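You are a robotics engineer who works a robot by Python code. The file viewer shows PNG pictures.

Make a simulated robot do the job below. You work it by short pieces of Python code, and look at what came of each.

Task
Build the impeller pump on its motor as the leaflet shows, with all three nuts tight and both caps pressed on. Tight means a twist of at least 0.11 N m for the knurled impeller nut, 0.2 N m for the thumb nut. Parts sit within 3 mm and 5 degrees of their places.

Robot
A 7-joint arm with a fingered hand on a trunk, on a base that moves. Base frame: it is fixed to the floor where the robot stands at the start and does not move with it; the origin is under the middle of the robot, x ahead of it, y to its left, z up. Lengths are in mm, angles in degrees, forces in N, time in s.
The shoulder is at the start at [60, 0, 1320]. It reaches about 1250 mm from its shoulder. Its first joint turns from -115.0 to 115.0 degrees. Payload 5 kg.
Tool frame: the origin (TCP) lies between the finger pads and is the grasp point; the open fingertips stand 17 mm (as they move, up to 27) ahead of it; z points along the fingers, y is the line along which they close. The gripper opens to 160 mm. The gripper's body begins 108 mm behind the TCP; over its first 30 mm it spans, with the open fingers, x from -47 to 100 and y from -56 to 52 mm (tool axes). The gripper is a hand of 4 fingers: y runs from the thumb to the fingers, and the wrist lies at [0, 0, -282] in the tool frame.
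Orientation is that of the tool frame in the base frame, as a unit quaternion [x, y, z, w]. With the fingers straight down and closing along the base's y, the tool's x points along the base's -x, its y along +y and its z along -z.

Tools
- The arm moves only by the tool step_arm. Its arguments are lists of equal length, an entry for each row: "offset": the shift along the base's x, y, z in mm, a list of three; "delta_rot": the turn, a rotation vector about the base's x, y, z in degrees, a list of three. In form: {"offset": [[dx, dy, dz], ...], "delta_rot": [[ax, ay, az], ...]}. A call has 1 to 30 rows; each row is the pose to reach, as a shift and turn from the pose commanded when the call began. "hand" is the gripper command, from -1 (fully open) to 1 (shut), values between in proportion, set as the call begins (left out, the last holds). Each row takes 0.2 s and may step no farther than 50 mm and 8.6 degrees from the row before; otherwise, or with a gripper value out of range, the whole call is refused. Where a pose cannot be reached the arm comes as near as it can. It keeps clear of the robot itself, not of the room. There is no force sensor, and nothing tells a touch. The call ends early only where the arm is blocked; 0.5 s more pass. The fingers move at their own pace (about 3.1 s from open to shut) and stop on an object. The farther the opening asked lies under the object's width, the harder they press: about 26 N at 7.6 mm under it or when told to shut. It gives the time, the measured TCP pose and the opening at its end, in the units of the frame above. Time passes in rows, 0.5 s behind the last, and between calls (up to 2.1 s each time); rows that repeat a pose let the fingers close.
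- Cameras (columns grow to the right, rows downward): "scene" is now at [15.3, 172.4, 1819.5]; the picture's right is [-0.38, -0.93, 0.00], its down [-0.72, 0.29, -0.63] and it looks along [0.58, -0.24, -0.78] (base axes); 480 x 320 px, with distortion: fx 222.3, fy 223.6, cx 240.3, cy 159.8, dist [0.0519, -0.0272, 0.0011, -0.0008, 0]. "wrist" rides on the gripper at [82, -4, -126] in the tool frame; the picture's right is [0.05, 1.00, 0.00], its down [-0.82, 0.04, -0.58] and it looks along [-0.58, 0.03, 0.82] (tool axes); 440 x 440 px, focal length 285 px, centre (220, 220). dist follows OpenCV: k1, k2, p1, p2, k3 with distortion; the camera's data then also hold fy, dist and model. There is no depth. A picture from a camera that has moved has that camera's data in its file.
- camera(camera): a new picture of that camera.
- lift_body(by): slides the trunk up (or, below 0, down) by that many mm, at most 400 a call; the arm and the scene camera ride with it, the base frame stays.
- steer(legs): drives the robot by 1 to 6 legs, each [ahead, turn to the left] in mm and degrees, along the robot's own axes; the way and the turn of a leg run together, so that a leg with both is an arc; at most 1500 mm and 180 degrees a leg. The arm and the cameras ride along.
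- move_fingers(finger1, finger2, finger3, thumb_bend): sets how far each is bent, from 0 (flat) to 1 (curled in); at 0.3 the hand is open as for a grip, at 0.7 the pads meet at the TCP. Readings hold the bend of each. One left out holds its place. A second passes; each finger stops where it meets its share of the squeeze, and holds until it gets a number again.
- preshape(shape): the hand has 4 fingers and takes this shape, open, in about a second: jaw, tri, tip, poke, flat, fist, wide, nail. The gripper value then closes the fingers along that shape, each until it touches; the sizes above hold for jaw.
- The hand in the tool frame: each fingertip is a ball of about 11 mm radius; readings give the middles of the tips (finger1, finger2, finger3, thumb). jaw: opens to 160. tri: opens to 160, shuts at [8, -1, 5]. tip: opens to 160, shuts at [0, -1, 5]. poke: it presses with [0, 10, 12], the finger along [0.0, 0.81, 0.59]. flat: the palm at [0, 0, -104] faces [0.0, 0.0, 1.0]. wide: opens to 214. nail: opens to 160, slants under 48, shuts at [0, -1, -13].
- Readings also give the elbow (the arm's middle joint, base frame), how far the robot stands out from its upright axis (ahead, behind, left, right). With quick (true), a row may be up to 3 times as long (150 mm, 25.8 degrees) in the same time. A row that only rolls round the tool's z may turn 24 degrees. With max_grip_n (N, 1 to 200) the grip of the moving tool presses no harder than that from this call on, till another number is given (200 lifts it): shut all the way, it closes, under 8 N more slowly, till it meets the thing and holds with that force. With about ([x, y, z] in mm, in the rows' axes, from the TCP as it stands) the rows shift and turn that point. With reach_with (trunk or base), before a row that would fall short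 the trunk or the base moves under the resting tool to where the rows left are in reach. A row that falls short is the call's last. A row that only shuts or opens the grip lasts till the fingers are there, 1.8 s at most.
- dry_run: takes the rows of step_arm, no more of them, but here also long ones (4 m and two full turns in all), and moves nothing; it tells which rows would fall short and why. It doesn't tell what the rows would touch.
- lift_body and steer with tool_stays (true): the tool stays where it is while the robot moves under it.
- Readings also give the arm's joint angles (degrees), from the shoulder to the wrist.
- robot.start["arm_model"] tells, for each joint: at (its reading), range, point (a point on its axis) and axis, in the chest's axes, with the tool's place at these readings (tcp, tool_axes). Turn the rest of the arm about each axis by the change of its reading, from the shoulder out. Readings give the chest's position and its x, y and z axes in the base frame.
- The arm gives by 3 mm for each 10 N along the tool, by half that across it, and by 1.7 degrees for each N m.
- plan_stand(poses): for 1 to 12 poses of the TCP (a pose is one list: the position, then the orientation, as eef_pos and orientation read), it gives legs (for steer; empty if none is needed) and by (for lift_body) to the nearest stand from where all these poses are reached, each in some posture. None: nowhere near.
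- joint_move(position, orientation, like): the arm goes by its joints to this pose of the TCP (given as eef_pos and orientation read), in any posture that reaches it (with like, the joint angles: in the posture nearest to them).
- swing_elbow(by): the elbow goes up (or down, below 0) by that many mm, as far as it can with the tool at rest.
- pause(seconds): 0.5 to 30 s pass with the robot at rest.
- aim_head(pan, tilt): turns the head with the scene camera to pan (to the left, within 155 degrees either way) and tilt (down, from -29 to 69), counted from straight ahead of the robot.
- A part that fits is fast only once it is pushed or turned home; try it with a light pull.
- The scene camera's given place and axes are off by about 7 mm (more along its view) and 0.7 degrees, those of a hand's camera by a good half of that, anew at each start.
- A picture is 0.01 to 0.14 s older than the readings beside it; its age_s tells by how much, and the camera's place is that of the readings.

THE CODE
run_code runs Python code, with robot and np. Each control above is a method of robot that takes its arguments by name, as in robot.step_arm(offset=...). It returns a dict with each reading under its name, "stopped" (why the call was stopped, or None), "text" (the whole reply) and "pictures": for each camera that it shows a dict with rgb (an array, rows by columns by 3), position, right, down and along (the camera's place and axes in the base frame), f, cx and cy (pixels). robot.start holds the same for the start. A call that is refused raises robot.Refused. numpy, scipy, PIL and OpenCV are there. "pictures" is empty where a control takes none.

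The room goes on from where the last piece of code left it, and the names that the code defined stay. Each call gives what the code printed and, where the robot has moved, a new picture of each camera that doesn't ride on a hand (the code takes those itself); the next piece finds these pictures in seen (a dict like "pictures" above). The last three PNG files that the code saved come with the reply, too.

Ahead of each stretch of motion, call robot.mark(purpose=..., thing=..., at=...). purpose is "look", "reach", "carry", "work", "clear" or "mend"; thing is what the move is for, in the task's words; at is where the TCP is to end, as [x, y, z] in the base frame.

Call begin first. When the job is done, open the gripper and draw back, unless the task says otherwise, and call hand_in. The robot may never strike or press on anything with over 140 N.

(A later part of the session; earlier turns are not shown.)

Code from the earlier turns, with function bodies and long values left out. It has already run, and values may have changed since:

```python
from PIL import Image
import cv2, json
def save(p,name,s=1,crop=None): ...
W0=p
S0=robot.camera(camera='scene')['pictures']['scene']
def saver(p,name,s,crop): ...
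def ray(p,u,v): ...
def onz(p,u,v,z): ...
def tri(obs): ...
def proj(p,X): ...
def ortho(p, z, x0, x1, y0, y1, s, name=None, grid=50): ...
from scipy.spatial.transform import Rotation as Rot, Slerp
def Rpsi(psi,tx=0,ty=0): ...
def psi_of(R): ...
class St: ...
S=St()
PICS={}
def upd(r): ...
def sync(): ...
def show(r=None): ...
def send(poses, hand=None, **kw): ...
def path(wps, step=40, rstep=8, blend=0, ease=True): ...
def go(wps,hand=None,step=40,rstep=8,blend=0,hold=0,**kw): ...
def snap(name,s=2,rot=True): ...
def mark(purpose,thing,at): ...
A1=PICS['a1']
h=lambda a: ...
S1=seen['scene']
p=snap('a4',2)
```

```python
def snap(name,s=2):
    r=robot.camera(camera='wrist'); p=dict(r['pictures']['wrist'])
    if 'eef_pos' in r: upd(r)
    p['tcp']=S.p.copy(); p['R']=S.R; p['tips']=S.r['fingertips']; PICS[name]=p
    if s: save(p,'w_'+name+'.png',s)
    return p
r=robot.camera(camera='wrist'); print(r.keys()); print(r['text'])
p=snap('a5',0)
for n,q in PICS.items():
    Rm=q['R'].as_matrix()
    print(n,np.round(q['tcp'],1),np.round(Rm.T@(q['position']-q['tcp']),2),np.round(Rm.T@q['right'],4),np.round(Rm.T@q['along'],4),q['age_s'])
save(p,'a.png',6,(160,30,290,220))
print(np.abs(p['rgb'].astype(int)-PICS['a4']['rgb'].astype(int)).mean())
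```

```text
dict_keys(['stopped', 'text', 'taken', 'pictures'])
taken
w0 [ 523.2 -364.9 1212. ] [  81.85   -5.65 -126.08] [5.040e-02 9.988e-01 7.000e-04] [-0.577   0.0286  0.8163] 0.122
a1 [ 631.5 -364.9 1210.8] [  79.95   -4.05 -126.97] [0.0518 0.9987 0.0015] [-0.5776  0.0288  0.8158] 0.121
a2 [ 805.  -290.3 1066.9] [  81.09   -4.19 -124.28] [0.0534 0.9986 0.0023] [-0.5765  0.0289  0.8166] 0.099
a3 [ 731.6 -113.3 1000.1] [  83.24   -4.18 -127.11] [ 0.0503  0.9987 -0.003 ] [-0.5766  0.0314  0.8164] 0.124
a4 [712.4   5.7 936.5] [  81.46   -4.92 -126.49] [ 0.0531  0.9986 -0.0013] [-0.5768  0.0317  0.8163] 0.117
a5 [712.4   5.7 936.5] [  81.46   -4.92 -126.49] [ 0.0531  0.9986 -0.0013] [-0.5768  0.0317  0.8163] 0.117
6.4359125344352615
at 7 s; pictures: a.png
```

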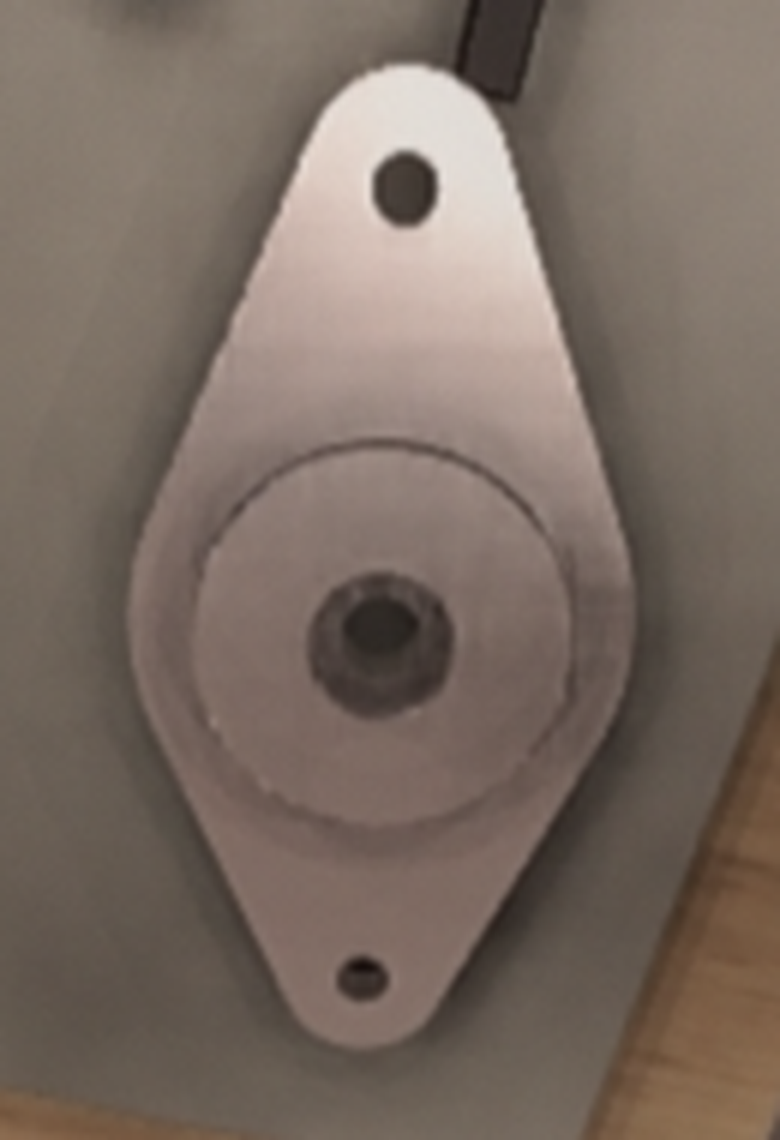

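```python
def gray(p): return cv2.cvtColor(np.asarray(p['rgb']).astype(np.uint8),cv2.COLOR_RGB2GRAY).astype(np.float32)
print(cv2.phaseCorrelate(gray(PICS['a4'])[20:220,60:320],gray(PICS['a5'])[20:220,60:320]))
print(PICS['a4']['rgb'].mean(),PICS['a5']['rgb'].mean())
def camR(q):
    return Rot.from_matrix(np.stack([q['right'],q['down'],q['along']],1))
M_R=Rot.concatenate([q['R'].inv()*camR(q) for n,q in PICS.items() if n!='a5']).mean()
M_t=np.mean([q['R'].inv().apply(q['position']-q['tcp']) for n,q in PICS.items() if n!='a5'],0)
print(M_t,M_R.as_matrix().T)
for n,q in PICS.items():
    R=camR(q)*M_R.inv(); t=q['position']-R.apply(M_t)
    print(n,q['position'],np.round(t,1),np.round(R.as_matrix()[:,2],4),round(psi_of(R),2),'| read',q['tcp'],np.round(q['R'].as_matrix()[:,2],4),round(psi_of(q['R']),2))
for l in S.log: print(l[0])
print(S.r['text'])
```

```text
((-0.010562133540361174, -0.007120889532430397), 0.980979241265191)
90.36335055096419 83.93159779614325
[  81.51570398   -4.59671361 -126.18554961] [[ 5.17897757e-02  9.98658008e-01  4.21590110e-05]
 [-8.15194178e-01  4.22998425e-02 -5.77641044e-01]
 [-5.76867638e-01  2.98815323e-02  8.16290893e-01]]
w0 [ 441.1 -370.8 1337.9] [ 522.9 -366.1 1211.9] [ 0.002   0.0014 -1.    ] -0.08 | read [ 523.2 -364.9 1212. ] [ 0.002  0.002 -1.   ] -0.0
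a1 [ 551.3 -369.2 1337.6] [ 633.2 -364.5 1211.6] [ 2.8e-03  6.0e-04 -1.0e+00] -0.0 | read [ 631.5 -364.9 1210.8] [ 0.002  0.002 -1.   ] -0.0
a2 [ 701.8 -322.3 1168.7] [ 805.7 -289.8 1065.1] [ 0.2264  0.0593 -0.9722] 15.01 | read [ 805.  -290.3 1066.9] [ 0.2262  0.0617 -0.9721] 14.91
a3 [ 654.8 -146.5 1127. ] [ 729.7 -113.3 1001. ] [ 0.0036 -0.0025 -1.    ] 21.0 | read [ 731.6 -113.3 1000.1] [ 0.005  -0.0052 -1.    ] 21.09
a4 [ 642.4  -35.  1063.4] [712.5   5.7 936.8] [-0.0036 -0.0037 -1.    ] 27.04 | read [712.4   5.7 936.5] [-0.003  -0.0048 -1.    ] 26.96
a5 [ 642.4  -35.  1063.4] [712.5   5.7 936.8] [-0.0036 -0.0037 -1.    ] 27.04 | read [712.4   5.7 936.5] [-0.003  -0.0048 -1.    ] 26.96
[ 805. -290. 1065.]
[ 730. -110. 1000.]
[712.   5. 935.]
t: 6.8
eef_pos: [712.4, 5.7, 936.5]
orientation: [-0.233, 0.972, -0.002, -0.002]
opening: 159.8
shape: jaw
bend: [0.3, 0.3, 0.3, 0.3]
fingertips: [[29.1, 90.7, 6.0], [0.0, 89.9, 6.3], [-29.4, 89.9, 5.8], [-0.5, -92.5, 3.7]]
joint angles: [5.4, 44.1, 7.2, 120.3, -18.2, 16.8, -99.8]
elbow: [545.3, -29.0, 1647.7]
joints allow a turn about the tool's z of: [350.0, -120.0]
trunk travel left (down, up): [-675.0, 315.0]
robot x, y, heading: [108.5, -1.7, -0.1]
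stands out: [666.0, 310.0, 350.0, 350.0]
chest position: [110.3, -0.2, 1319.9]
chest axes: [[1.0, -0.0001, -0.0001], [0.0001, 1.0, 0.0], [0.0001, 0.0, 1.0]]
head pan, tilt: [-22.2, 50.9]
at 7 s; pictures: none, as the robot has not moved
```

```python
from scipy.optimize import least_squares
from scipy.ndimage import map_coordinates, gaussian_filter
def samp(img,uv):
    return np.stack([map_coordinates(img[...,c],[uv[...,1],uv[...,0]],order=3,mode='nearest') for c in range(3)],-1)
def circ(c,r,ang,n=(0,0,1)):
    n=np.array(n,float);n/=np.linalg.norm(n);a=np.array([1.,0,0]);a-=n*(a@n);a/=np.linalg.norm(a);b=np.cross(n,a)
    return np.array(c,float)+r*(np.cos(ang)[:,None]*a+np.sin(ang)[:,None]*b)
def edges(p,c,r,w=2.5,ang=None,mode='grad',n=(0,0,1),vec=None):
    img=np.asarray(p['rgb']).astype(float)
    ang=np.radians(np.arange(0,360,6) if ang is None else np.array(ang))
    u=proj(p,circ(c,r,ang,n)); t=proj(p,circ(c,r,ang+.01,n))-u; t/=np.linalg.norm(t,axis=1)[:,None]
    nn=np.stack([t[:,1],-t[:,0]],1); sg=np.sign(np.sum(nn*(u-proj(p,c)),1)); nn*=sg[:,None]
    s=np.arange(-w,w+.01,.1); P=u[:,None]+s[None,:,None]*nn[:,None]
    if mode=='grad':
        d=samp(img,P+.6*nn[:,None])-samp(img,P-.6*nn[:,None])
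        g=np.linalg.norm(d,axis=2) if vec is None else d@np.array(vec,float)
    else: g=samp(img,P)@np.array(vec,float); g=g-g.min(1)[:,None]
    k=g.argmax(1); ok=(k>0)&(k<len(s)-1)&(u[:,0]>2)&(u[:,0]<437)&(u[:,1]>2)&(u[:,1]<437)
    return P[np.arange(len(k)),k][ok],g.max(1)[ok]
def onzs(p,uv,z):
    d=np.array(p['along'])+((uv[:,0:1]-p['cx'])/p['f'])*np.array(p['right'])+((uv[:,1:2]-p['cy'])/p['f'])*np.array(p['down'])
    o=np.array(p['position']); return o+d*((z-o[2])/d[:,2:3])
def fitc(p,c,r,w=2.5,ang=None,mode='grad',vec=None,fixr=False,it=3):
    c=np.array(c,float)
    for i in range(it):
        uv,g=edges(p,c,r,w if i==0 else min(w,1.8),ang,mode,vec=vec); X=onzs(p,uv,c[2])[:,:2]; wt=np.sqrt(np.minimum(g/np.median(g),1.5))
        f=lambda x:(np.linalg.norm(X-x[:2],axis=1)-(r if fixr else x[2]))*wt
        o=least_squares(f,[c[0],c[1],r],loss='cauchy',f_scale=.2); c[:2]=o.x[:2]
        if not fixr: r=o.x[2]
    return c,r,float(np.median(np.abs(f(o.x)))),uv
def view(p,name,ctr,half,s=None,circs=(),pts=(),rot=False):
    # zoomed crop round pixel ctr, ticks give pixel coordinates
    x0,y0=int(round(ctr[0]-half)),int(round(ctr[1]-half)); s=s or int(900/(2*half))
    im=Image.fromarray(np.asarray(p['rgb']).astype(np.uint8)).crop((x0,y0,x0+2*half,y0+2*half)).resize((2*half*s,2*half*s),Image.BICUBIC)
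    im=np.array(im); T=lambda uv:((np.atleast_2d(uv)-[x0,y0]+.5)*s)
    for c in circs:
        for q in T(proj(p,circ(c[0],c[1],np.radians(np.arange(0,360,6)),c[2] if len(c)>2 else (0,0,1)))): cv2.circle(im,(int(q[0]),int(q[1])),1,(0,255,0),-1)
    for q in pts:
        for q in T(q): cv2.drawMarker(im,(int(q[0]),int(q[1])),(0,255,255),cv2.MARKER_CROSS,7,1)
    st=10 if half<=70 else 20
    for v in range(-500,1000,st):
        a=T([v,v])[0]
        if 0<a[0]<im.shape[1]: cv2.line(im,(int(a[0]),0),(int(a[0]),8),(255,255,0),1); cv2.putText(im,str(v),(int(a[0])-12,20),0,.38,(255,255,0),1)
        if 0<a[1]<im.shape[0]: cv2.line(im,(0,int(a[1])),(8,int(a[1])),(255,255,0),1); cv2.putText(im,str(v),(10,int(a[1])+4),0,.38,(255,255,0),1)
    if name: Image.fromarray(im).save(name)
    return im
raw=dict(
 oring=dict(w0=(519,437),a1=(535,339),a2=(508,60),a3=(71,188)),
 washB=dict(w0=(597,471),a1=(620,384),a2=(624,201),a3=(253,344)),
 tnutA=dict(w0=(636,459),a1=(665,366),a2=(713,184),a3=(324,336)),
 tnutB=dict(w0=(718,433),a3=(499,330),a4=(191,304)),
 inut=dict(w0=(600,425),a1=(626,323),a2=(686,75),a3=(251,221)),
 green=dict(w0=(594,376),a1=(622,261),a3=(240,66)),
 seal=dict(w0=(542,390),a1=(562,277),a3=(106,50)),
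 inlet=dict(w0=(703,382),a1=(748,255),a3=(460,114)),
 outlet=dict(w0=(647,399),a1=(684,277),a3=(324,121)),
 chole=dict(w0=(686,416),a1=(726,305),a3=(425,236),a4=(6,143)),
 ph1=dict(a1=(867,224),a3=(709,183),a4=(455,123)),
 ph2=dict(a3=(670,373),a4=(441,386)),
 pc=dict(a3=(690,290),a4=(447,275)),
 matb=dict(w0=(477,501),a1=(486,421),a2=(388,219)),
 matl=dict(a3=(708,427),a4=(509,458)),
 tabl=dict(a3=(621,667),a4=(440,729)),
 bs=dict(w0=(405,465),a1=(407,375),a2=(245,72)),
)
for n,o in raw.items(): print(n,*[np.round(v,1) for v in tri([(PICS[k],*h(v)) for k,v in o.items()])])
```

```text
oring [ 770.9 -272.5  861.6] [1.3 0.8 1.3 1. ]
washB [ 814.5 -183.1  857.9] [1.1 1.5 0.5 1. ]
tnutA [ 787.4 -150.6  870.5] [1.5 0.7 0.9 0.6]
tnutB [752.5 -74.4 867. ] [1.1 1.5 1.8]
inut [ 748.7 -195.5  869.2] [2.1 0.2 2.7 1. ]
green [ 694.3 -213.   868. ] [1.4 1.4 0.6]
seal [ 710.  -260.   869.5] [0.7 0.9 0.1]
inlet [ 672.1 -132.9  909.9] [0.5 0.8 0.3]
outlet [ 693.1 -174.3  906. ] [0.7 0.6 0.3]
chole [ 719.2 -126.1  890.9] [0.9 0.7 1.2 1.5]
ph1 [656.5 -21.7 865.1] [0.3 1.3 1.4]
ph2 [738.4  20.2 865. ] [1.3 1.3]
pc [ 6.976e+02 -8.000e-01  8.681e+02] [1.3 1.3]
matb [ 874.5 -305.6  843.6] [1.2 0.3 0.9]
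matl [761.8  69.6 853. ] [0.9 0.9]
tabl [980.3 158.7 854.2] [0.6 0.6]
bs [ 817.4 -388.9  855.4] [1.1 1.2 0.3]
at 7 s; pictures: none, as the robot has not moved
```

```python
rad=dict(oring=25,washB=5.5,tnutA=12.5,tnutB=12.5,green=11,seal=8.5,inlet=11,outlet=6.5,chole=3.3,ph1=3.3,ph2=3.3,pc=8.5,inut=5.5)
OBS={}; tiles=[]
for n,o in raw.items():
    X,_=tri([(PICS[k],*h(v)) for k,v in o.items()]); OBS[n]={}
    for k,v in o.items():
        p=PICS[k]; c=onz(p,*h(v),X[2]); uv=np.array(h(v))
        if n in rad and not(n=='chole' and k=='a4'):
            kw=dict(mode='ridge',vec=(0,-1,-1)) if n=='oring' else {}
            c,r,e,_=fitc(p,c,rad[n],w=1.6,**kw); uv=proj(p,c)[0]; print(n,k,np.round(uv-h(v),1),round(r,2),round(e,2))
            hf=int(np.abs(proj(p,circ(c,r,np.arange(7.)))-uv).max()+6)
            tiles.append(cv2.resize(view(p,None,uv,hf,s=8,circs=[(c,r)]),(200,200),interpolation=cv2.INTER_AREA))
        OBS[n][k]=uv
while len(tiles)%7: tiles.append(tiles[0]*0)
Image.fromarray(np.vstack([np.hstack(tiles[i:i+7]) for i in range(0,len(tiles),7)])).save('a.png')
```

```text
oring w0 [0.1 0.4] 24.03 0.18
oring a1 [-0.1  0.7] 24.03 0.05
oring a2 [-0.6  2. ] 23.84 0.1
oring a3 [1.7 2.7] 23.94 0.1
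washB w0 [-0.4  0.6] 6.29 0.24
washB a1 [0.  0.3] 6.01 0.18
washB a2 [0.5 1.5] 5.9 0.18
washB a3 [-1.4 -0.3] 4.91 0.32
tnutA w0 [0.1 0.8] 12.66 0.44
tnutA a1 [0.6 0.2] 12.53 0.34
tnutA a2 [0.2 0.8] 12.18 0.13
tnutA a3 [0.6 0.3] 12.57 0.1
tnutB w0 [0.8 0.7] 12.56 0.68
tnutB a3 [0.1 0.3] 12.62 0.1
tnutB a4 [0.6 0.8] 12.66 0.15
inut w0 [-0.1 -0.7] 3.68 0.25
inut a1 [0.5 0.7] 4.6 0.08
inut a2 [-0.2  0.4] 5.02 0.09
inut a3 [-0.5  1.3] 5.35 0.08
green w0 [-0.   0.9] 11.17 0.47
green a1 [-0.1  0.9] 10.52 0.16
green a3 [-0.5  0.7] 10.2 0.06
seal w0 [-0.1 -0.8] 6.11 0.08
seal a1 [-0.3 -0.6] 5.9 0.19
seal a3 [-0.   0.6] 7.89 0.15
inlet w0 [0.5 1.1] 7.77 0.16
inlet a1 [0.4 0. ] 9.75 0.22
inlet a3 [-0.1  1.6] 11.15 0.07
outlet w0 [-0.5  0.4] 4.62 0.14
outlet a1 [-0.   0.8] 3.86 0.12
outlet a3 [-0.   1.7] 7.31 0.07
chole w0 [0.4 0.3] 2.72 0.06
chole a1 [ 0.6 -0.1] 2.79 0.1
chole a3 [-0.1  0.2] 3.36 0.07
ph1 a1 [0.4 0.3] 2.91 0.11
ph1 a3 [-0.1  0.3] 3.26 0.07
ph1 a4 [0.  0.1] 3.36 0.05
ph2 a3 [0.3 0.5] 3.24 0.1
ph2 a4 [-0.1  0.3] 3.35 0.06
pc a3 [0.2 0.5] 8.8 0.1
pc a4 [-0.   0.3] 8.55 0.1
at 7 s; pictures: a.png
```

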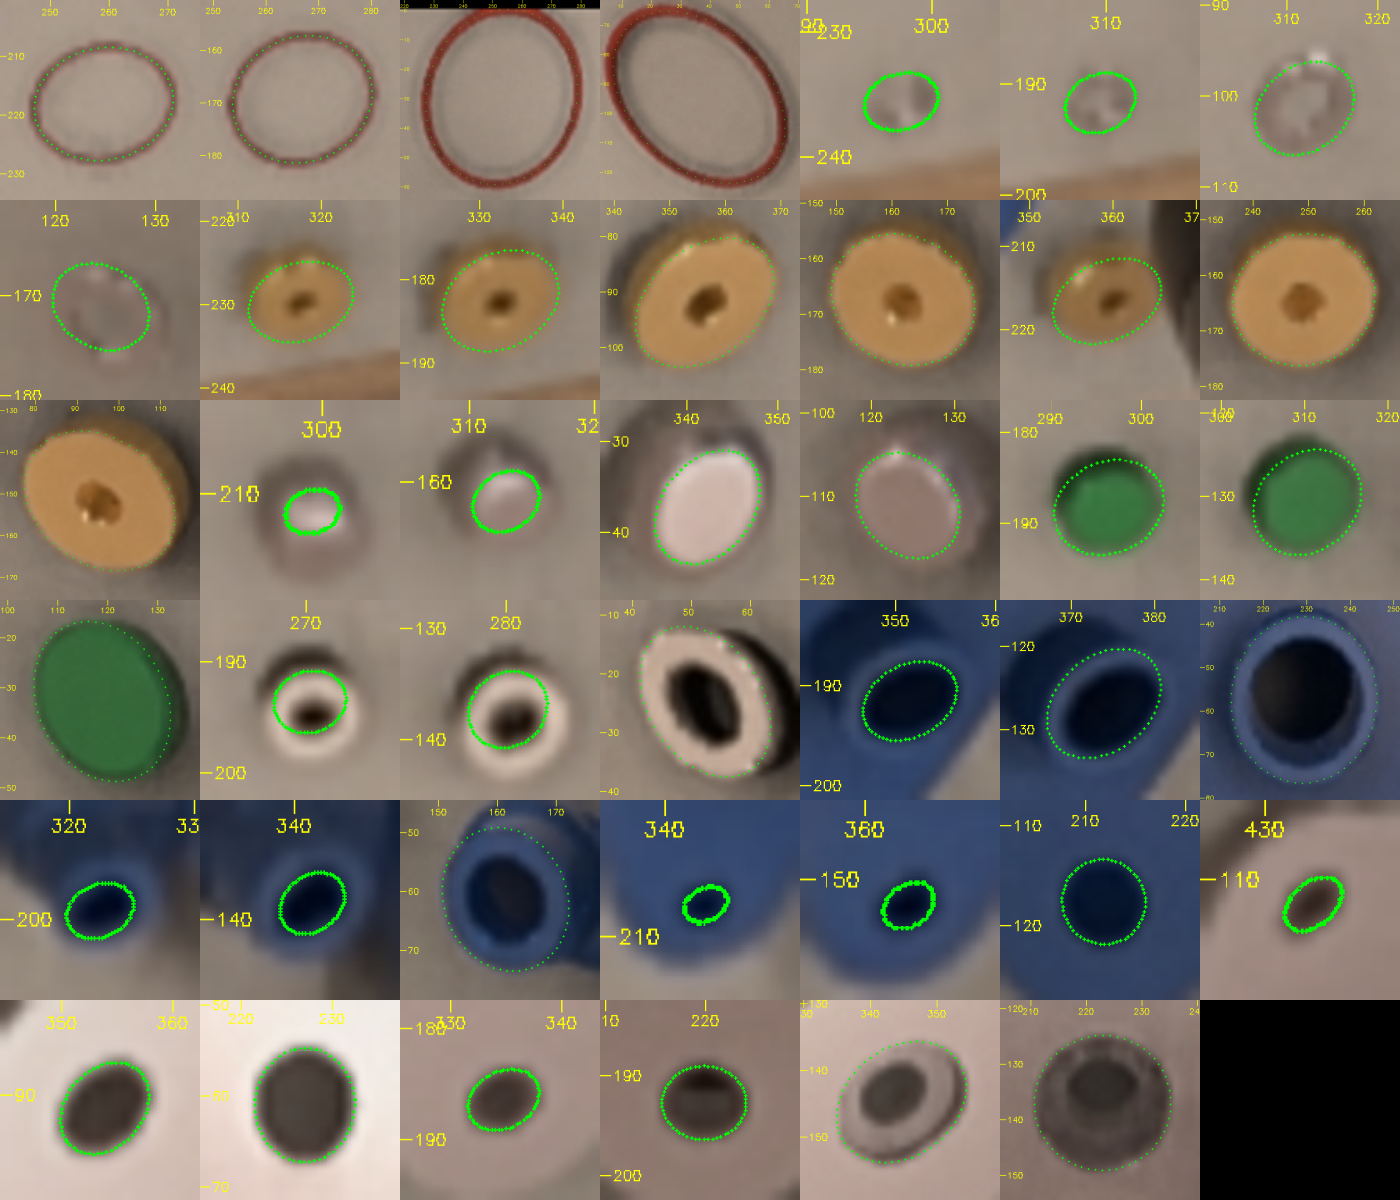

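```python
for n,k in [('seal','w0'),('seal','a1'),('inut','w0'),('inut','a1'),('inlet','a1'),('green','w0')]: OBS[n].pop(k,None)
OBS['seal'].update(w0=np.array([270.4,195.0]),a1=np.array([280.4,138.5]))
def tcp_cam(q):
    R=camR(q)*M_R.inv(); return q['position']-R.apply(M_t),R
def mkcam(t,R,m,q):
    Rc=R*M_R*Rot.from_rotvec(np.radians(m[3:6])); Mx=Rc.as_matrix()
    return dict(rgb=q['rgb'],position=t+R.apply(M_t+m[:3]),right=Mx[:,0],down=Mx[:,1],along=Mx[:,2],f=284.6+m[6],cx=219.5,cy=219.5,tcp=t,R=R,tips=q['tips'])
def BA(OBS,wc=.5,st=.6,sr=.08,verbose=True,spx=.35):
    names=[n for n in OBS if len(OBS[n])>1]; vs=sorted({k for n in names for k in OBS[n]})
    base={}
    for k in vs:
        q=PICS[k]; t,R=tcp_cam(q); base[k]=(wc*t+(1-wc)*q['tcp'],Rot.from_rotvec(wc*(R*q['R'].inv()).as_rotvec())*q['R'])
    X0=np.array([tri([(PICS[k],*v) for k,v in OBS[n].items()])[0] for n in names])
    idx={k:[i for i,n in enumerate(names) if k in OBS[n]] for k in vs}; uv={k:np.array([OBS[names[i]][k][:2] for i in idx[k]]) for k in vs}
    def un(x):
        m=x[:7]; d=x[7:7+6*len(vs)].reshape(-1,6); X=x[7+6*len(vs):].reshape(-1,3)
        return m,d,X,{k:mkcam(base[k][0]+d[i,:3],Rot.from_rotvec(np.radians(d[i,3:]))*base[k][1],m,PICS[k]) for i,k in enumerate(vs)}
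    def f(x):
        m,d,X,C=un(x); r=np.concatenate([((proj(C[k],X[idx[k]])-uv[k])/spx).ravel() for k in vs])
        r=np.sign(r)*np.sqrt(2*(np.sqrt(1+r*r/2)-1)*2)
        return np.r_[r,m[:3]/2.5,m[3:6]/.35,m[6]/1.0,(d[:,:3]/st).ravel(),(d[:,3:]/sr).ravel()]
    o=least_squares(f,np.r_[np.zeros(7+6*len(vs)),X0.ravel()],method='lm'); m,d,X,C=un(o.x)
    sd=np.sqrt(np.diag(np.linalg.inv(o.jac.T@o.jac)))
    print('cost %.1f'%(2*o.cost),'mount',np.round(m,2),'sd',np.round(sd[:7],2))
    if verbose:
        for i,k in enumerate(vs): print(k,np.round(d[i],2),'rms %.2f'%np.sqrt(np.mean((proj(C[k],X[idx[k]])-uv[k])**2)))
        for i,n in enumerate(names): print(n,np.round(X[i],1),np.round(sd[7+6*len(vs)+3*i:][:3],1))
    return m,dict(zip(names,X)),C
for wc in (0,.5,1): BA(OBS,wc,.02,.005,False)
m,PT,CAM=BA(OBS,.7)
```

```text
Traceback (most recent call last):
  File "code13", line 23, in BA
    o=least_squares(f,np.r_[np.zeros(7+6*len(vs)),X0.ravel()],method='lm'); m,d,X,C=un(o.x)
  File "code13", line 20, in f
    m,d,X,C=un(x); r=np.concatenate([((proj(C[k],X[idx[k]])-uv[k])/spx).ravel() for k in vs])
            ~~^^^
  File "code13", line 18, in un
    return m,d,X,{k:mkcam(base[k][0]+d[i,:3],Rot.from_rotvec(np.radians(d[i,3:]))*base[k][1],m,PICS[k]) for i,k in enumerate(vs)}
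                    ~~~~~^^^^^^^^^^^^^^^^^^^^^^^^^^^^^^^^^^^^^^^^^^^^^^^^^^^^^^^^^^^^^^^^^^^^^^^^^^^^^^
  File "code13", line 8, in mkcam
    return dict(rgb=q['rgb'],position=t+R.apply(M_t+m[:3]),right=Mx[:,0],down=Mx[:,1],along=Mx[:,2],f=284.6+m[6],cx=219.5,cy=219.5,tcp=t,R=R,tips=q['tips'])
                                                                                                                                                  ~^^^^^^^^
KeyError: 'tips'
at 7 s; pictures: none, as the robot has not moved
```

```python
W0['tips']=robot.start['fingertips']
for wc in (0,.5,1): BA(OBS,wc,.02,.005,False)
m,PT,CAM=BA(OBS,.7)
```

```text
cost 72.8 mount [ 3.2   5.35 -2.7  -0.12 -0.21 -0.12  1.6 ] sd [1.84 1.91 1.34 0.13 0.11 0.11 0.78]
cost 83.6 mount [ 2.46  2.73 -3.12 -0.11 -0.13 -0.12  0.88] sd [1.87 1.88 1.34 0.12 0.11 0.11 0.78]
cost 162.3 mount [ 0.41  0.1  -3.38 -0.11  0.02 -0.14 -0.08] sd [1.93 1.92 1.41 0.13 0.11 0.11 0.78]
cost 22.4 mount [ 0.72  1.16 -0.11 -0.12 -0.11 -0.11  0.11] sd [2.08 2.21 2.17 0.2  0.15 0.18 0.87]
a1 [ 0.04 -0.15 -0.16 -0.01  0.01 -0.02] rms 0.12
a2 [ 0.06 -0.36 -0.16 -0.03  0.    0.01] rms 0.20
a3 [ 0.59  0.63  0.39  0.02 -0.04 -0.02] rms 0.19
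a4 [-0.63 -0.37 -0.13 -0.    0.01 -0.01] rms 0.05
w0 [-0.07  0.25  0.05  0.03 -0.    0.04] rms 0.17
oring [ 773.7 -270.7  860.7] [2.7 2.3 2.5]
washB [ 814.6 -182.7  861.5] [2.7 2.3 2.5]
tnutA [ 788.4 -148.8  872. ] [2.5 2.3 2.5]
tnutB [751.5 -72.8 871.4] [2.5 2.2 2.6]
inut [ 749.8 -194.3  874.1] [2.5 2.3 2.5]
green [ 696.2 -211.8  870.6] [2.5 2.2 2.6]
seal [ 711.5 -258.6  870.2] [2.6 2.2 2.5]
inlet [ 673.3 -131.2  913.1] [2.3 2.1 2.7]
outlet [ 695.  -172.5  905.3] [2.4 2.2 2.5]
chole [ 718.9 -124.8  892.8] [2.4 2.2 2.4]
ph1 [656.7 -20.9 865.7] [2.2 2.1 2.8]
ph2 [738.6  21.4 865.8] [2.5 2.4 2.9]
pc [6.977e+02 2.000e-01 8.692e+02] [2.3 2.2 2.9]
matb [ 871.5 -304.7  849.9] [3.7 2.5 4.3]
matl [762.8  71.9 851.5] [2.6 2.7 3.2]
tabl [982.9 162.  853.6] [4.5 3.8 3.5]
bs [ 814.9 -387.2  862. ] [3.  2.5 3.2]
at 7 s; pictures: none, as the robot has not moved
```

```python
c=(PT['ph1']+PT['ph2'])/2; d=PT['ph2']-PT['ph1']; print(c,np.linalg.norm(d),np.degrees(np.arctan2(d[1],d[0])))
print(fitc(CAM['a4'],c,30.5,ang=list(range(100,136,3))+list(range(280,316,3)),fixr=False)[:3])
print(fitc(CAM['a4'],PT['pc'],23)[:3])
H=lambda o:1-o/80
mark('reach','back plate',[697.7,0.3,900])
go([((698,1,912),Rpsi(27.3)),((697.7,0.3,900),Rpsi(27.3))],hand=H(80),step=6)
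```

```text
[6.97662397e+02 2.32500560e-01 8.65751339e+02] 92.15539050525827 27.35632066913633
(array([6.97669591e+02, 3.11420796e-01, 8.65751339e+02]), np.float64(29.584336168955776), 0.07739329135759507)
(array([6.97820394e+02, 3.24461714e-01, 8.69246302e+02]), np.float64(21.861412613854924), 0.07676990732576233)
t 8.9 pos [699.4, -0.3, 900.5] psi 27.0 z-axis [-0.003 -0.003 -1.   ] err [ 1.7 -0.6  0.5] open 80.0 jaw stop None
   tips [[29.8, 49.0, 5.6], [0.5, 49.1, 6.6], [-30.3, 48.4, 5.4], [0.0, -54.4, 4.0]] bend [0.51, 0.51, 0.51, 0.49] j [4.5, 47.6, 5.3, 121.1, -19.4, 12.3, -99.0]
at 9 s; pictures: scene
```

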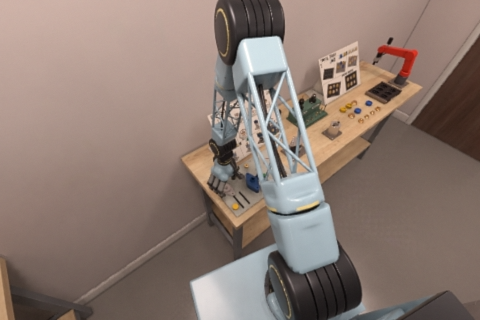

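```python
p=snap('b1',0)
def cam(k,m_=None,wc=.5):
    q=PICS[k]; t,R=tcp_cam(q)
    return mkcam(wc*t+(1-wc)*q['tcp'],Rot.from_rotvec(wc*(R*q['R'].inv()).as_rotvec())*q['R'],m if m_ is None else m_,q)
def tipcircs(C,r=11):
    out=[]
    for t in C['tips']:
        X=C['tcp']+C['R'].apply(t); out.append((X,r,X-C['position']))
    return out
C=cam('b1'); view(C,'a.png',(220,220),220,2,circs=tipcircs(C)+[(PT['ph1'],3.3),(PT['ph2'],3.3),(PT['pc'],8.6)]); print(C['tcp'])
```

```text
[ 6.99225780e+02 -1.01745668e-01  9.00338399e+02]
at 9 s; pictures: a.png
```

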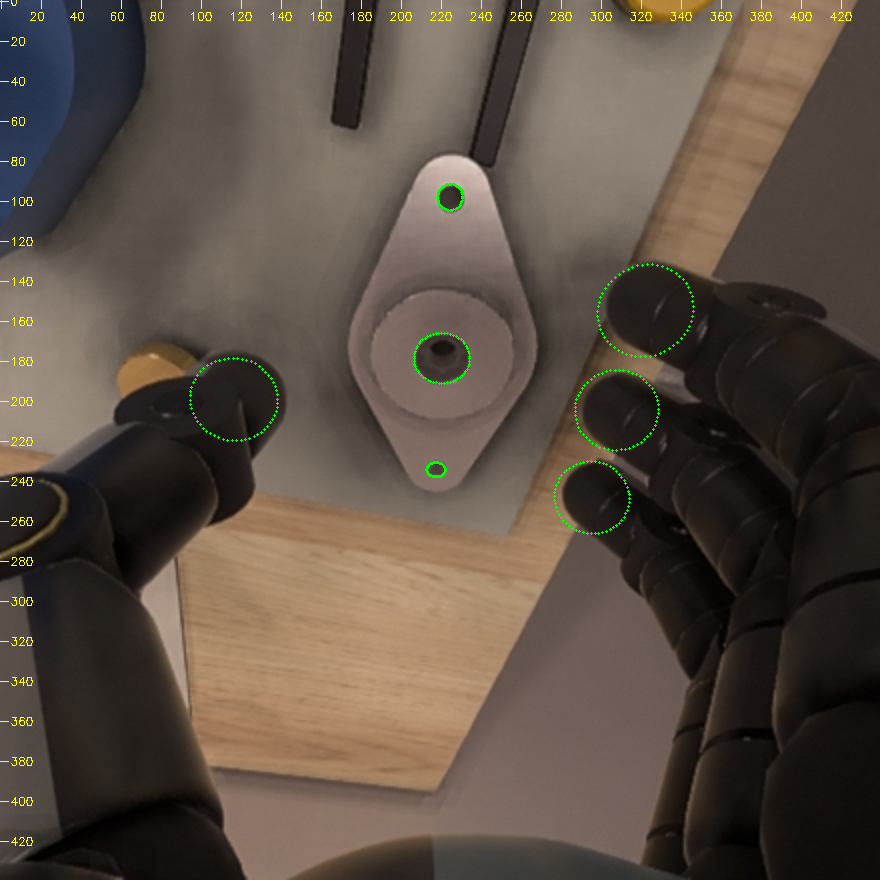

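```python
def toolcam(m,q): return mkcam(np.zeros(3),Rot.identity(),m,q)
def tipedge(q,t,a0,a1,m,w=6):
    C=toolcam(m,q); t=np.array(t,float); n=t-C['position']
    ang=np.arange(0,360,5.); u=proj(C,circ(t,11,np.radians(ang),n))-proj(C,t); a=np.degrees(np.arctan2(-u[:,1],u[:,0]))%360
    sel=((a-a0)%360)<=((a1-a0)%360)
    uv,g=edges(C,t,11,w,ang[sel],n=n,vec=(1,1,1)); return uv[g>40]
TE=[]
for k,t,a0,a1 in [('b1',[0,-53.4,4],-25,85),('b1',[30,49.3,6],95,220),('b1',[0,49.3,6],110,220),('b1',[-30,49.3,6],130,220),
                  ('a3',[0,-92.8,4],-10,90),('a3',[30,90.4,6],100,200),('a3',[0,90.4,6],110,190),('a3',[-30,90.4,6],110,190)]:
    TE.append((k,np.array(t,float),tipedge(PICS[k],t,a0,a1,m+np.array([0,-2,0,0,0,0,0]))))
def tipres(m,rr=11):
    out=[]
    for k,t,uv in TE:
        C=toolcam(m,PICS[k]); d=C['along']+((uv[:,:1]-C['cx'])*C['right']+(uv[:,1:]-C['cy'])*C['down'])/C['f']; d/=np.linalg.norm(d,axis=1)[:,None]
        out.append(np.linalg.norm(np.cross(t-C['position'],d),axis=1)-rr)
    return out
o=least_squares(lambda x:np.concatenate(tipres(np.r_[x[:3],m[3:]],x[3])),[0,0,0,11],loss='cauchy',f_scale=.3);print(o.x,[ (len(r),np.round(np.median(r),2),np.round(r.std(),2)) for r in tipres(np.r_[o.x[:3],m[3:]],o.x[3])])
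o=least_squares(lambda x:np.concatenate(tipres(np.r_[x[:3],m[3:]])),[0,0,0],loss='cauchy',f_scale=.3);print(o.x,[ (len(r),np.round(np.median(r),2),np.round(r.std(),2)) for r in tipres(np.r_[o.x[:3],m[3:]])])
m2=np.r_[o.x,m[3:]]
for k in('b1','a3'):
    C=cam(k,m2); view(C,k+'.png',(220,220),220,3,circs=tipcircs(C),pts=[uv for kk,t,uv in TE if kk==k])
```

```text
[-1.70641657 -0.55742087  3.12092389 11.72388846] [(22, np.float64(0.01), np.float64(0.12)), (22, np.float64(0.08), np.float64(0.51)), (23, np.float64(0.01), np.float64(0.29)), (19, np.float64(0.17), np.float64(0.25)), (20, np.float64(1.21), np.float64(0.33)), (19, np.float64(-0.07), np.float64(0.19)), (17, np.float64(-0.05), np.float64(0.23)), (17, np.float64(-0.07), np.float64(0.18))]
[-0.81634264 -0.70035614  1.26182911] [(22, np.float64(0.15), np.float64(0.22)), (22, np.float64(0.52), np.float64(0.42)), (23, np.float64(0.37), np.float64(0.26)), (19, np.float64(0.54), np.float64(0.28)), (20, np.float64(0.99), np.float64(0.17)), (19, np.float64(-0.11), np.float64(0.14)), (17, np.float64(-0.14), np.float64(0.14)), (17, np.float64(-0.18), np.float64(0.19))]
at 9 s; pictures: b1.png, a3.png
```

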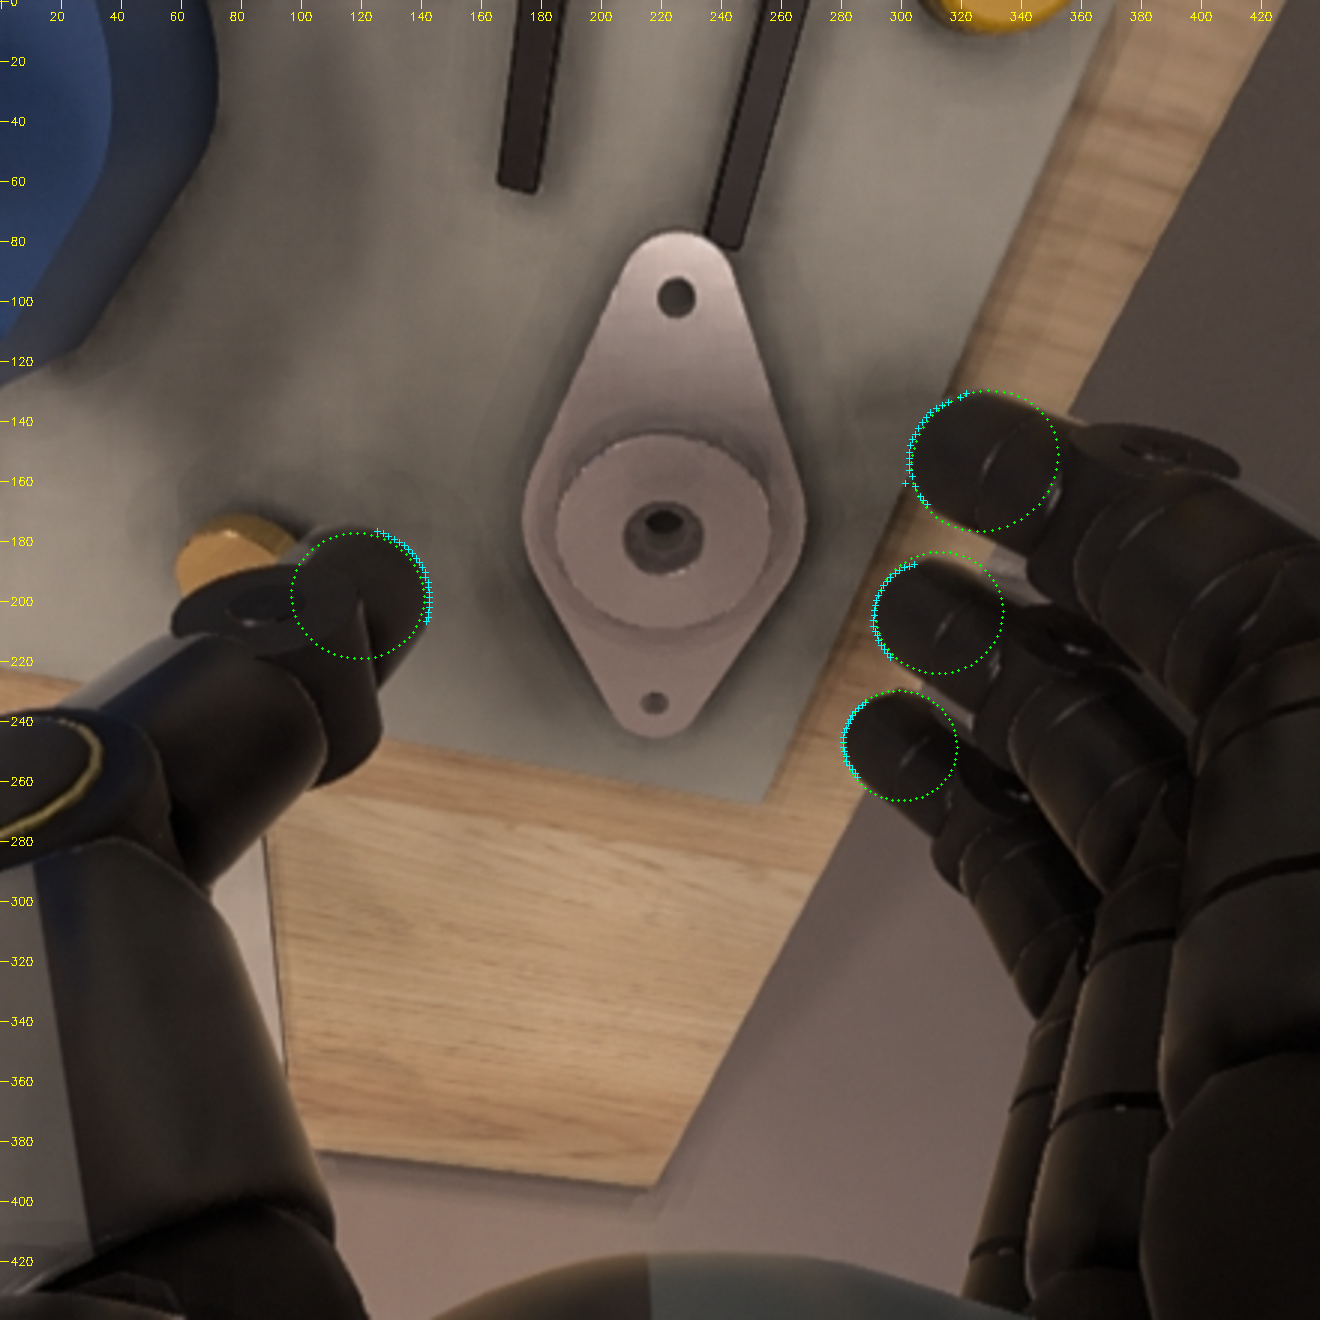

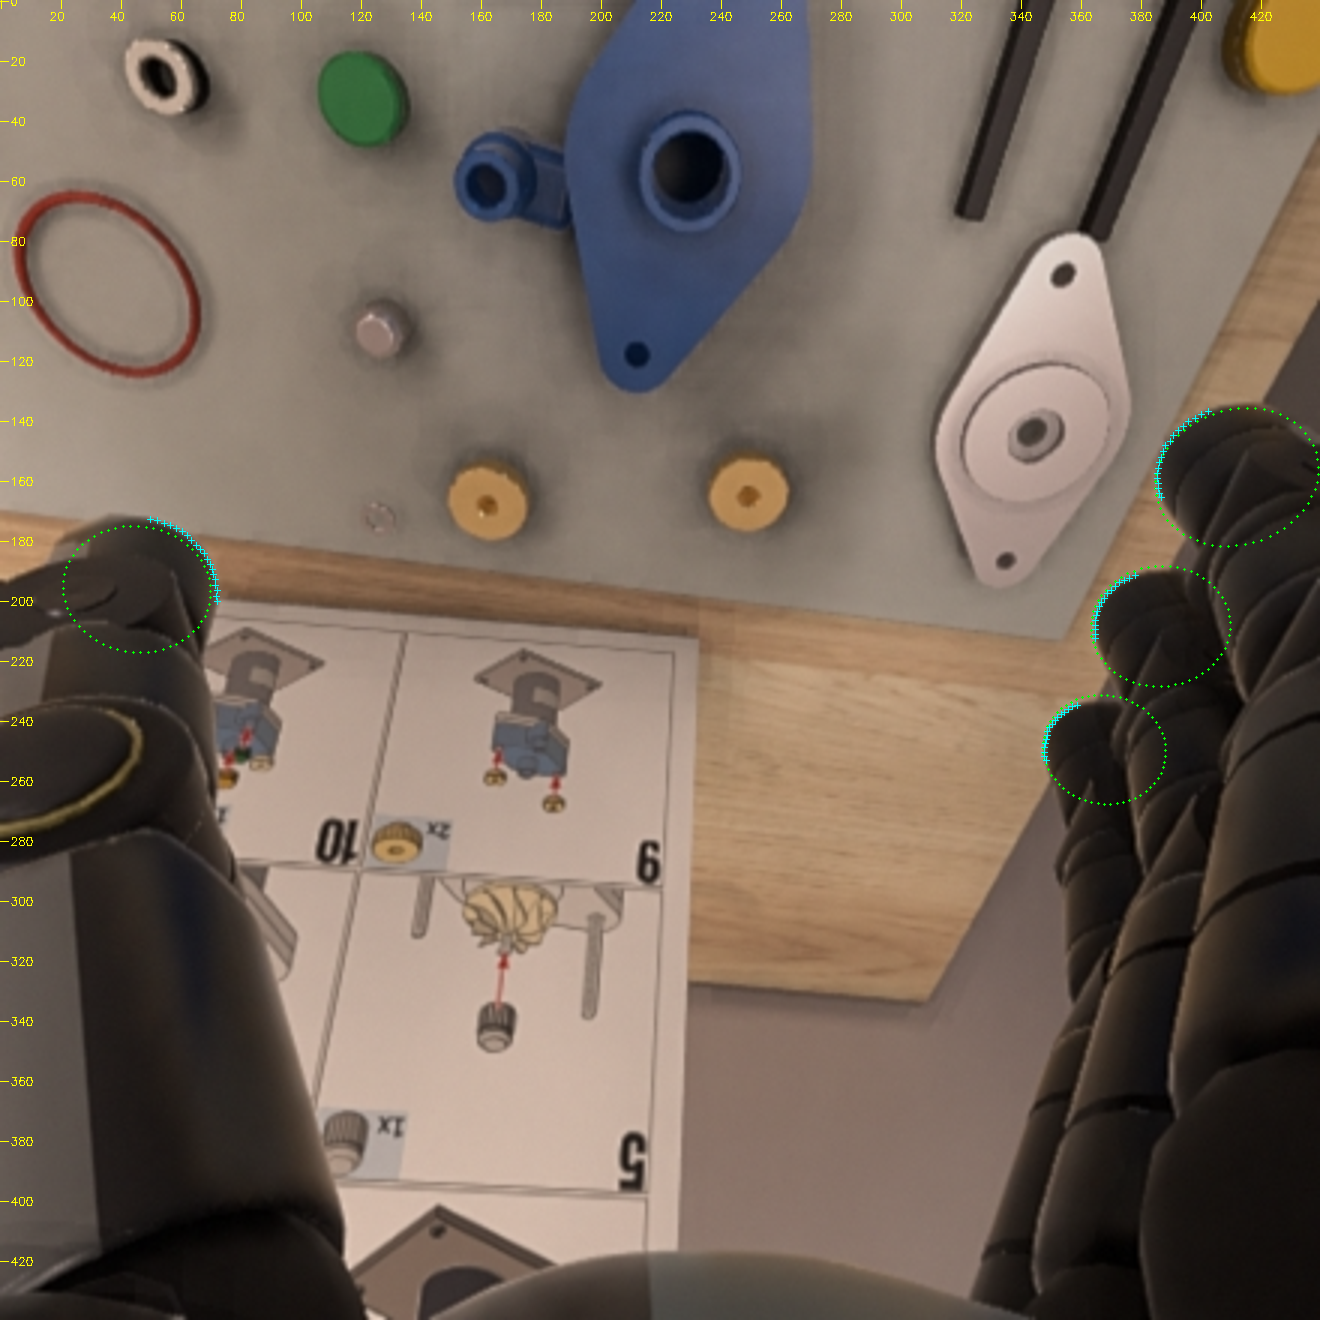

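```python
def tr2(x):
    a=tipres(np.r_[x[:3],m[3:]],x[3]); b=tipres(np.r_[x[:3],m[3:]],x[4])
    return [b[i] if i%4==0 else a[i] for i in range(8)]
o=least_squares(lambda x:np.r_[np.concatenate(tr2(x)),(x[3]-11)*2],[0,0,0,11,12],loss='cauchy',f_scale=.3);print(o.x,[(np.round(np.median(r),2)) for r in tr2(o.x)])
m=np.r_[o.x[:3],m[3:]]
def platefit(C,z0):
    T=toolcam(m,C); obs=[]
    for nm,r in (('ph1',3.35),('ph2',3.35)):
        c,r,e,_=fitc(C,onz(C,*z0[nm],865.7),r); obs.append(proj(C,c)[0])
    return obs
C=cam('b1')
for nm,uv in (('ph1',(224.7,98.3)),('ph2',(217.5,234))):
    c,r,e,_=fitc(C,onz(C,*uv,865),3.35); OBS[nm]['b1']=proj(C,c)[0]; print(c,r,e)
c,r,e,_=fitc(C,onz(C,220.5,178.5,868.5),8.6); OBS['pc']['b1']=proj(C,c)[0]; print(c,r,e)
MP=m.copy(); MS=np.array([1,.7,1.2,.3,.3,.3,.5])
import inspect
def BA(OBS,wc=.5,st=.55,sr=.07,verbose=True,spx=.3,use=None):
    OB={n:{k:v for k,v in o.items() if use is None or k in use} for n,o in OBS.items()}
    names=[n for n in OB if len(OB[n])>1]; vs=sorted({k for n in names for k in OB[n]})
    base={}
    for k in vs:
        q=PICS[k]; t,R=tcp_cam(q); base[k]=(wc*t+(1-wc)*q['tcp'],Rot.from_rotvec(wc*(R*q['R'].inv()).as_rotvec())*q['R'])
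    X0=np.array([tri([(PICS[k],*v) for k,v in OB[n].items()])[0] for n in names])
    idx={k:[i for i,n in enumerate(names) if k in OB[n]] for k in vs}; uv={k:np.array([OB[names[i]][k][:2] for i in idx[k]]) for k in vs}
    def un(x):
        m=x[:7]; d=x[7:7+6*len(vs)].reshape(-1,6); X=x[7+6*len(vs):].reshape(-1,3)
        return m,d,X,{k:mkcam(base[k][0]+d[i,:3],Rot.from_rotvec(np.radians(d[i,3:]))*base[k][1],m,PICS[k]) for i,k in enumerate(vs)}
    def f(x):
        m,d,X,C=un(x); r=np.concatenate([((proj(C[k],X[idx[k]])-uv[k])/spx).ravel() for k in vs])
        r=np.sign(r)*np.sqrt(2*(np.sqrt(1+r*r/2)-1)*2)
        return np.r_[r,(m-MP)/MS,(d[:,:3]/st).ravel(),(d[:,3:]/sr).ravel()]
    o=least_squares(f,np.r_[MP,np.zeros(6*len(vs)),X0.ravel()],method='lm'); m,d,X,C=un(o.x)
    sd=np.sqrt(np.diag(np.linalg.inv(o.jac.T@o.jac)))
    print('cost %.1f'%(2*o.cost),'mount',np.round(m,2),'sd',np.round(sd[:7],2))
    if verbose:
        for i,k in enumerate(vs): print(k,np.round(d[i],2),'rms %.2f'%np.sqrt(np.mean((proj(C[k],X[idx[k]])-uv[k])**2)),np.round(C[k]['tcp'],2))
        for i,n in enumerate(names): print(n,np.round(X[i],1),np.round(sd[7+6*len(vs)+3*i:][:3],1))
    return m,dict(zip(names,X)),C
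np.set_printoptions(suppress=True,precision=2)
m,PT,CAM=BA(OBS)
C=CAM['b1'];print(C['R'].inv().apply((PT['ph1']+PT['ph2'])/2-C['tcp']))
```

```text
[-1.68101158  1.15073224  2.84064825 10.21972788 13.13884791] [np.float64(-0.1), np.float64(0.1), np.float64(0.01), np.float64(0.06), np.float64(0.96), np.float64(-0.03), np.float64(-0.02), np.float64(-0.05)]
[658.64785983 -19.78442971 865.        ] 3.361803981313936 0.04303404386247884
[738.84756689  21.60632051 865.        ] 3.318201184498917 0.06254006947521693
[6.98810363e+02 8.07413177e-01 8.68500000e+02] 8.221426983045982 0.11607960842636483
cost 30.3 mount [-1.28  1.26  2.71 -0.25 -0.07 -0.24  0.05] sd [0.95 0.69 1.14 0.15 0.11 0.14 0.47]
a1 [ 0.22  0.02  0.02  0.01 -0.01 -0.01] rms 0.12 [ 632.56 -364.69 1211.24]
a2 [ 0.02 -0.42 -0.37 -0.04  0.    0.01] rms 0.22 [ 805.38 -290.49 1065.62]
a3 [ 0.44  0.71  0.45  0.02 -0.03 -0.04] rms 0.19 [ 731.09 -112.6  1001.  ]
a4 [-0.44 -0.23 -0.28 -0.01  0.02 -0.  ] rms 0.06 [711.99   5.46 936.38]
b1 [-0.03 -0.22  0.19  0.   -0.    0.01] rms 0.07 [699.2   -0.33 900.53]
w0 [-0.21  0.15 -0.02  0.01  0.01  0.03] rms 0.17 [ 522.83 -365.38 1211.92]
oring [ 777.  -269.8  857.6] [1.6 1.1 1.5]
washB [ 817.7 -181.5  858.6] [1.5 1.1 1.5]
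tnutA [ 791.3 -147.7  869.1] [1.4 1.1 1.5]
tnutB [754.3 -71.4 868. ] [1.4 1.  1.6]
inut [ 752.7 -193.2  871.2] [1.4 1.  1.5]
green [ 699.1 -211.   867.2] [1.4 1.  1.6]
seal [ 714.6 -257.8  867. ] [1.5 1.  1.5]
inlet [ 675.9 -130.3  909.9] [1.2 0.9 1.7]
outlet [ 697.8 -171.6  902. ] [1.3 0.9 1.5]
chole [ 721.6 -123.8  889.5] [1.3 0.9 1.4]
ph1 [659.2 -19.6 861.9] [1.1 0.9 1.8]
ph2 [741.2  23.1 862. ] [1.3 1.1 1.7]
pc [700.2   1.6 865.6] [1.2 1.  1.8]
matb [ 875.1 -303.7  846.9] [2.5 1.2 3.4]
matl [765.4  73.8 848. ] [1.6 1.5 2.2]
tabl [985.7 164.4 850.9] [3.4 2.6 2.6]
bs [ 818.2 -386.5  859.6] [1.9 1.2 2.4]
[-2.02  1.44 38.59]
at 9 s; pictures: none, as the robot has not moved
```

```python
mark('reach','back plate',[698.5,1.8,874])
go([((697.8,2,880),Rpsi(27.5)),((697.8,2,873.5),Rpsi(27.5))],hand=H(72),step=8)
p=snap('b2',0);print(cam('b2')['tcp'])
```

```text
t 10.2 pos [698.9, 0.9, 874.8] psi 27.5 z-axis [-0.01 -0.   -1.  ] err [ 1.1 -1.1  1.3] open 72.5 jaw stop None
   tips [[29.8, 46.8, 6.0], [1.1, 46.3, 6.1], [-29.8, 47.3, 6.9], [-0.3, -49.8, 4.2]] bend [0.52, 0.52, 0.52, 0.52] j [3.7, 50.6, 4.5, 120.0, -20.1, 10.3, -98.6]
[698.64   1.73 874.57]
at 10 s; pictures: scene
```

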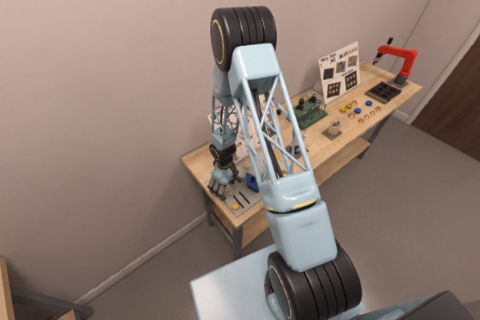

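```python
p=snap('b2',0)
def pnp2(k,uv1,uv2,r,L,zt):
    # two holes of radius r, L apart, level in tool frame: gives their tool-frame places
    T=toolcam(m,PICS[k]); T=flip(T)
    for i in range(3):
        c1,r1,e1,_=fitc(T,onz(T,*uv1,-zt),r); c2,r2,e2,_=fitc(T,onz(T,*uv2,-zt),r)
        uv1=proj(T,c1)[0];uv2=proj(T,c2)[0]; o=T['position']; s=L/np.linalg.norm(c1-c2); c1=o+(c1-o)*s; c2=o+(c2-o)*s; zt=-c1[2]
    return c1*FL,c2*FL,(r1,r2,e1,e2),uv1,uv2
FL=np.array([-1,1,-1.])
def flip(T):
    T=dict(T)
    for a in('position','right','down','along'): T[a]=T[a]*FL
    return T
C=cam('b2'); u1,u2=proj(C,[PT['ph1'],PT['ph2']])
print(pnp2('b2',u1,u2,3.35,92.2,12)); print(pnp2('b1',OBS['ph1']['b1'],OBS['ph2']['b1'],3.35,92.2,38))
view(C,'a.png',(220,220),220,2,circs=tipcircs(C)+[(PT['ph1'],3.3),(PT['ph2'],3.3),(PT['pc'],8.6)])
```

```text
(array([44.56, -0.22, 11.08]), array([-47.64,  -0.14,  11.08]), (np.float64(3.437528450541615), np.float64(3.3642589146568427), 0.0035680553532617173, 0.07365982438700533), array([223.06, 112.31]), array([214.37, 259.52]))
(array([44.42,  1.03, 37.83]), array([-47.77,   1.82,  37.83]), (np.float64(3.4207476590832457), np.float64(3.3838218613454742), 0.04461256941693798, 0.07001919542827628), array([225.04,  98.95]), array([217.75, 234.02]))
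at 10 s; pictures: a.png
```

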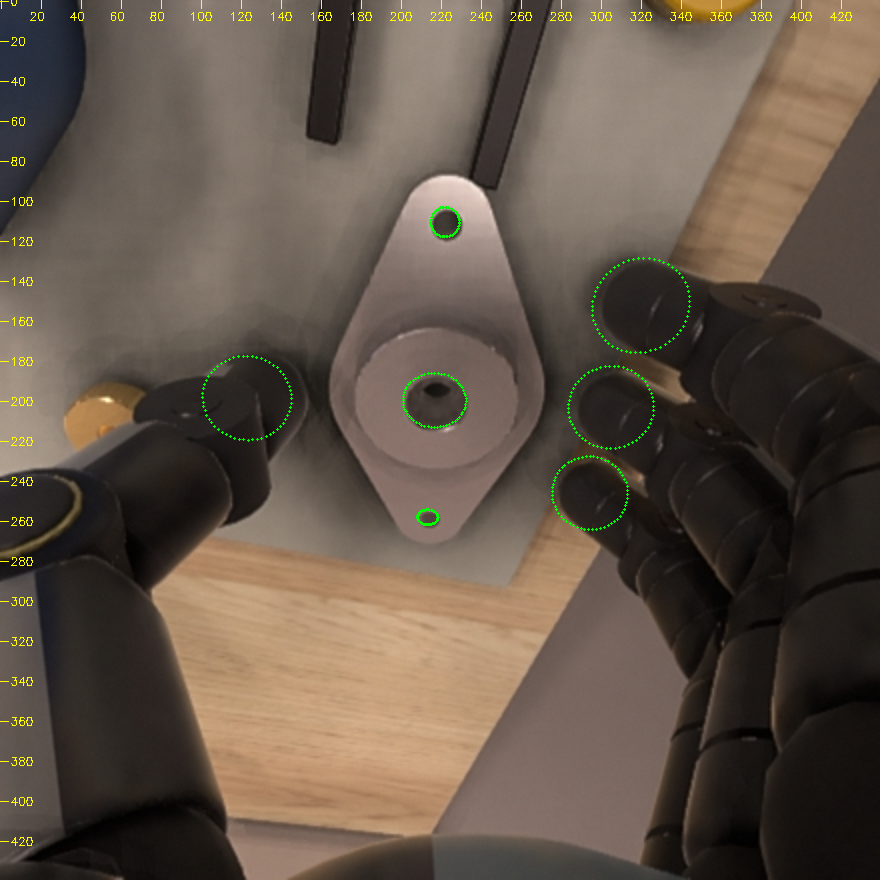

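```python
def rel(dx=0,dy=0,dz=0): return S.cp+np.array([dx,dy,dz],float)
def tl(v): return S.cp+S.cR.apply(v)
q=tl([-1,0,1.5]); send([(q,S.cR)]*6,hand=H(35),max_grip_n=15); show(); snap('b3',0)
mark('carry','back plate',rel(dz=10))
go([(rel(dz=10),S.cR)],step=5); snap('b4',0)
for k in('b3','b4'):
    print(cam(k)['tcp'],pnp2(k,(223,112.3),(214.4,259.5),3.35,92.2,11)); save(PICS[k],k+'.png',2)
```

```text
t 11.5 pos [699.9, 3.3, 873.3] psi 27.7 z-axis [-0. -0. -1.] err [1.2 0.8 1.3] open 53.4 jaw stop None
   tips [[29.5, 33.2, 5.4], [0.0, 37.2, 5.7], [-30.2, 41.8, 6.7], [0.2, -38.6, 4.1]] bend [0.59, 0.57, 0.54, 0.57] j [3.5, 50.7, 4.4, 119.9, -20.1, 10.3, -98.5]
t 12.4 pos [699.2, 1.4, 882.9] psi 27.5 z-axis [-0. -0. -1.] err [ 0.5 -1.1  0.9] open 43.0 jaw stop None
   tips [[30.2, 31.0, 6.1], [0.1, 32.3, 6.7], [-30.6, 34.0, 5.4], [0.2, -32.1, 2.9]] bend [0.6, 0.6, 0.59, 0.6] j [3.8, 49.8, 4.7, 120.3, -20.1, 10.9, -98.5]
[700.13   3.53 873.43] (array([46.26,  0.04, 10.99]), array([-45.93,   1.66,  10.99]), (np.float64(3.418252954243015), np.float64(3.406609314001365), 0.0085252704549382, 0.06826274404970381), array([223.88, 108.53]), array([217.28, 257.78]))
[700.02   2.1  882.24] (array([43.68,  0.55, 13.99]), array([-48.52,   0.09,  13.99]), (np.float64(3.4018221039488563), np.float64(3.760747149784194), 0.25861467387288034, 0.1985683387450481), array([224.56, 112.62]), array([214.74, 257.42]))
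at 13 s; pictures: scene, b3.png, b4.png
```

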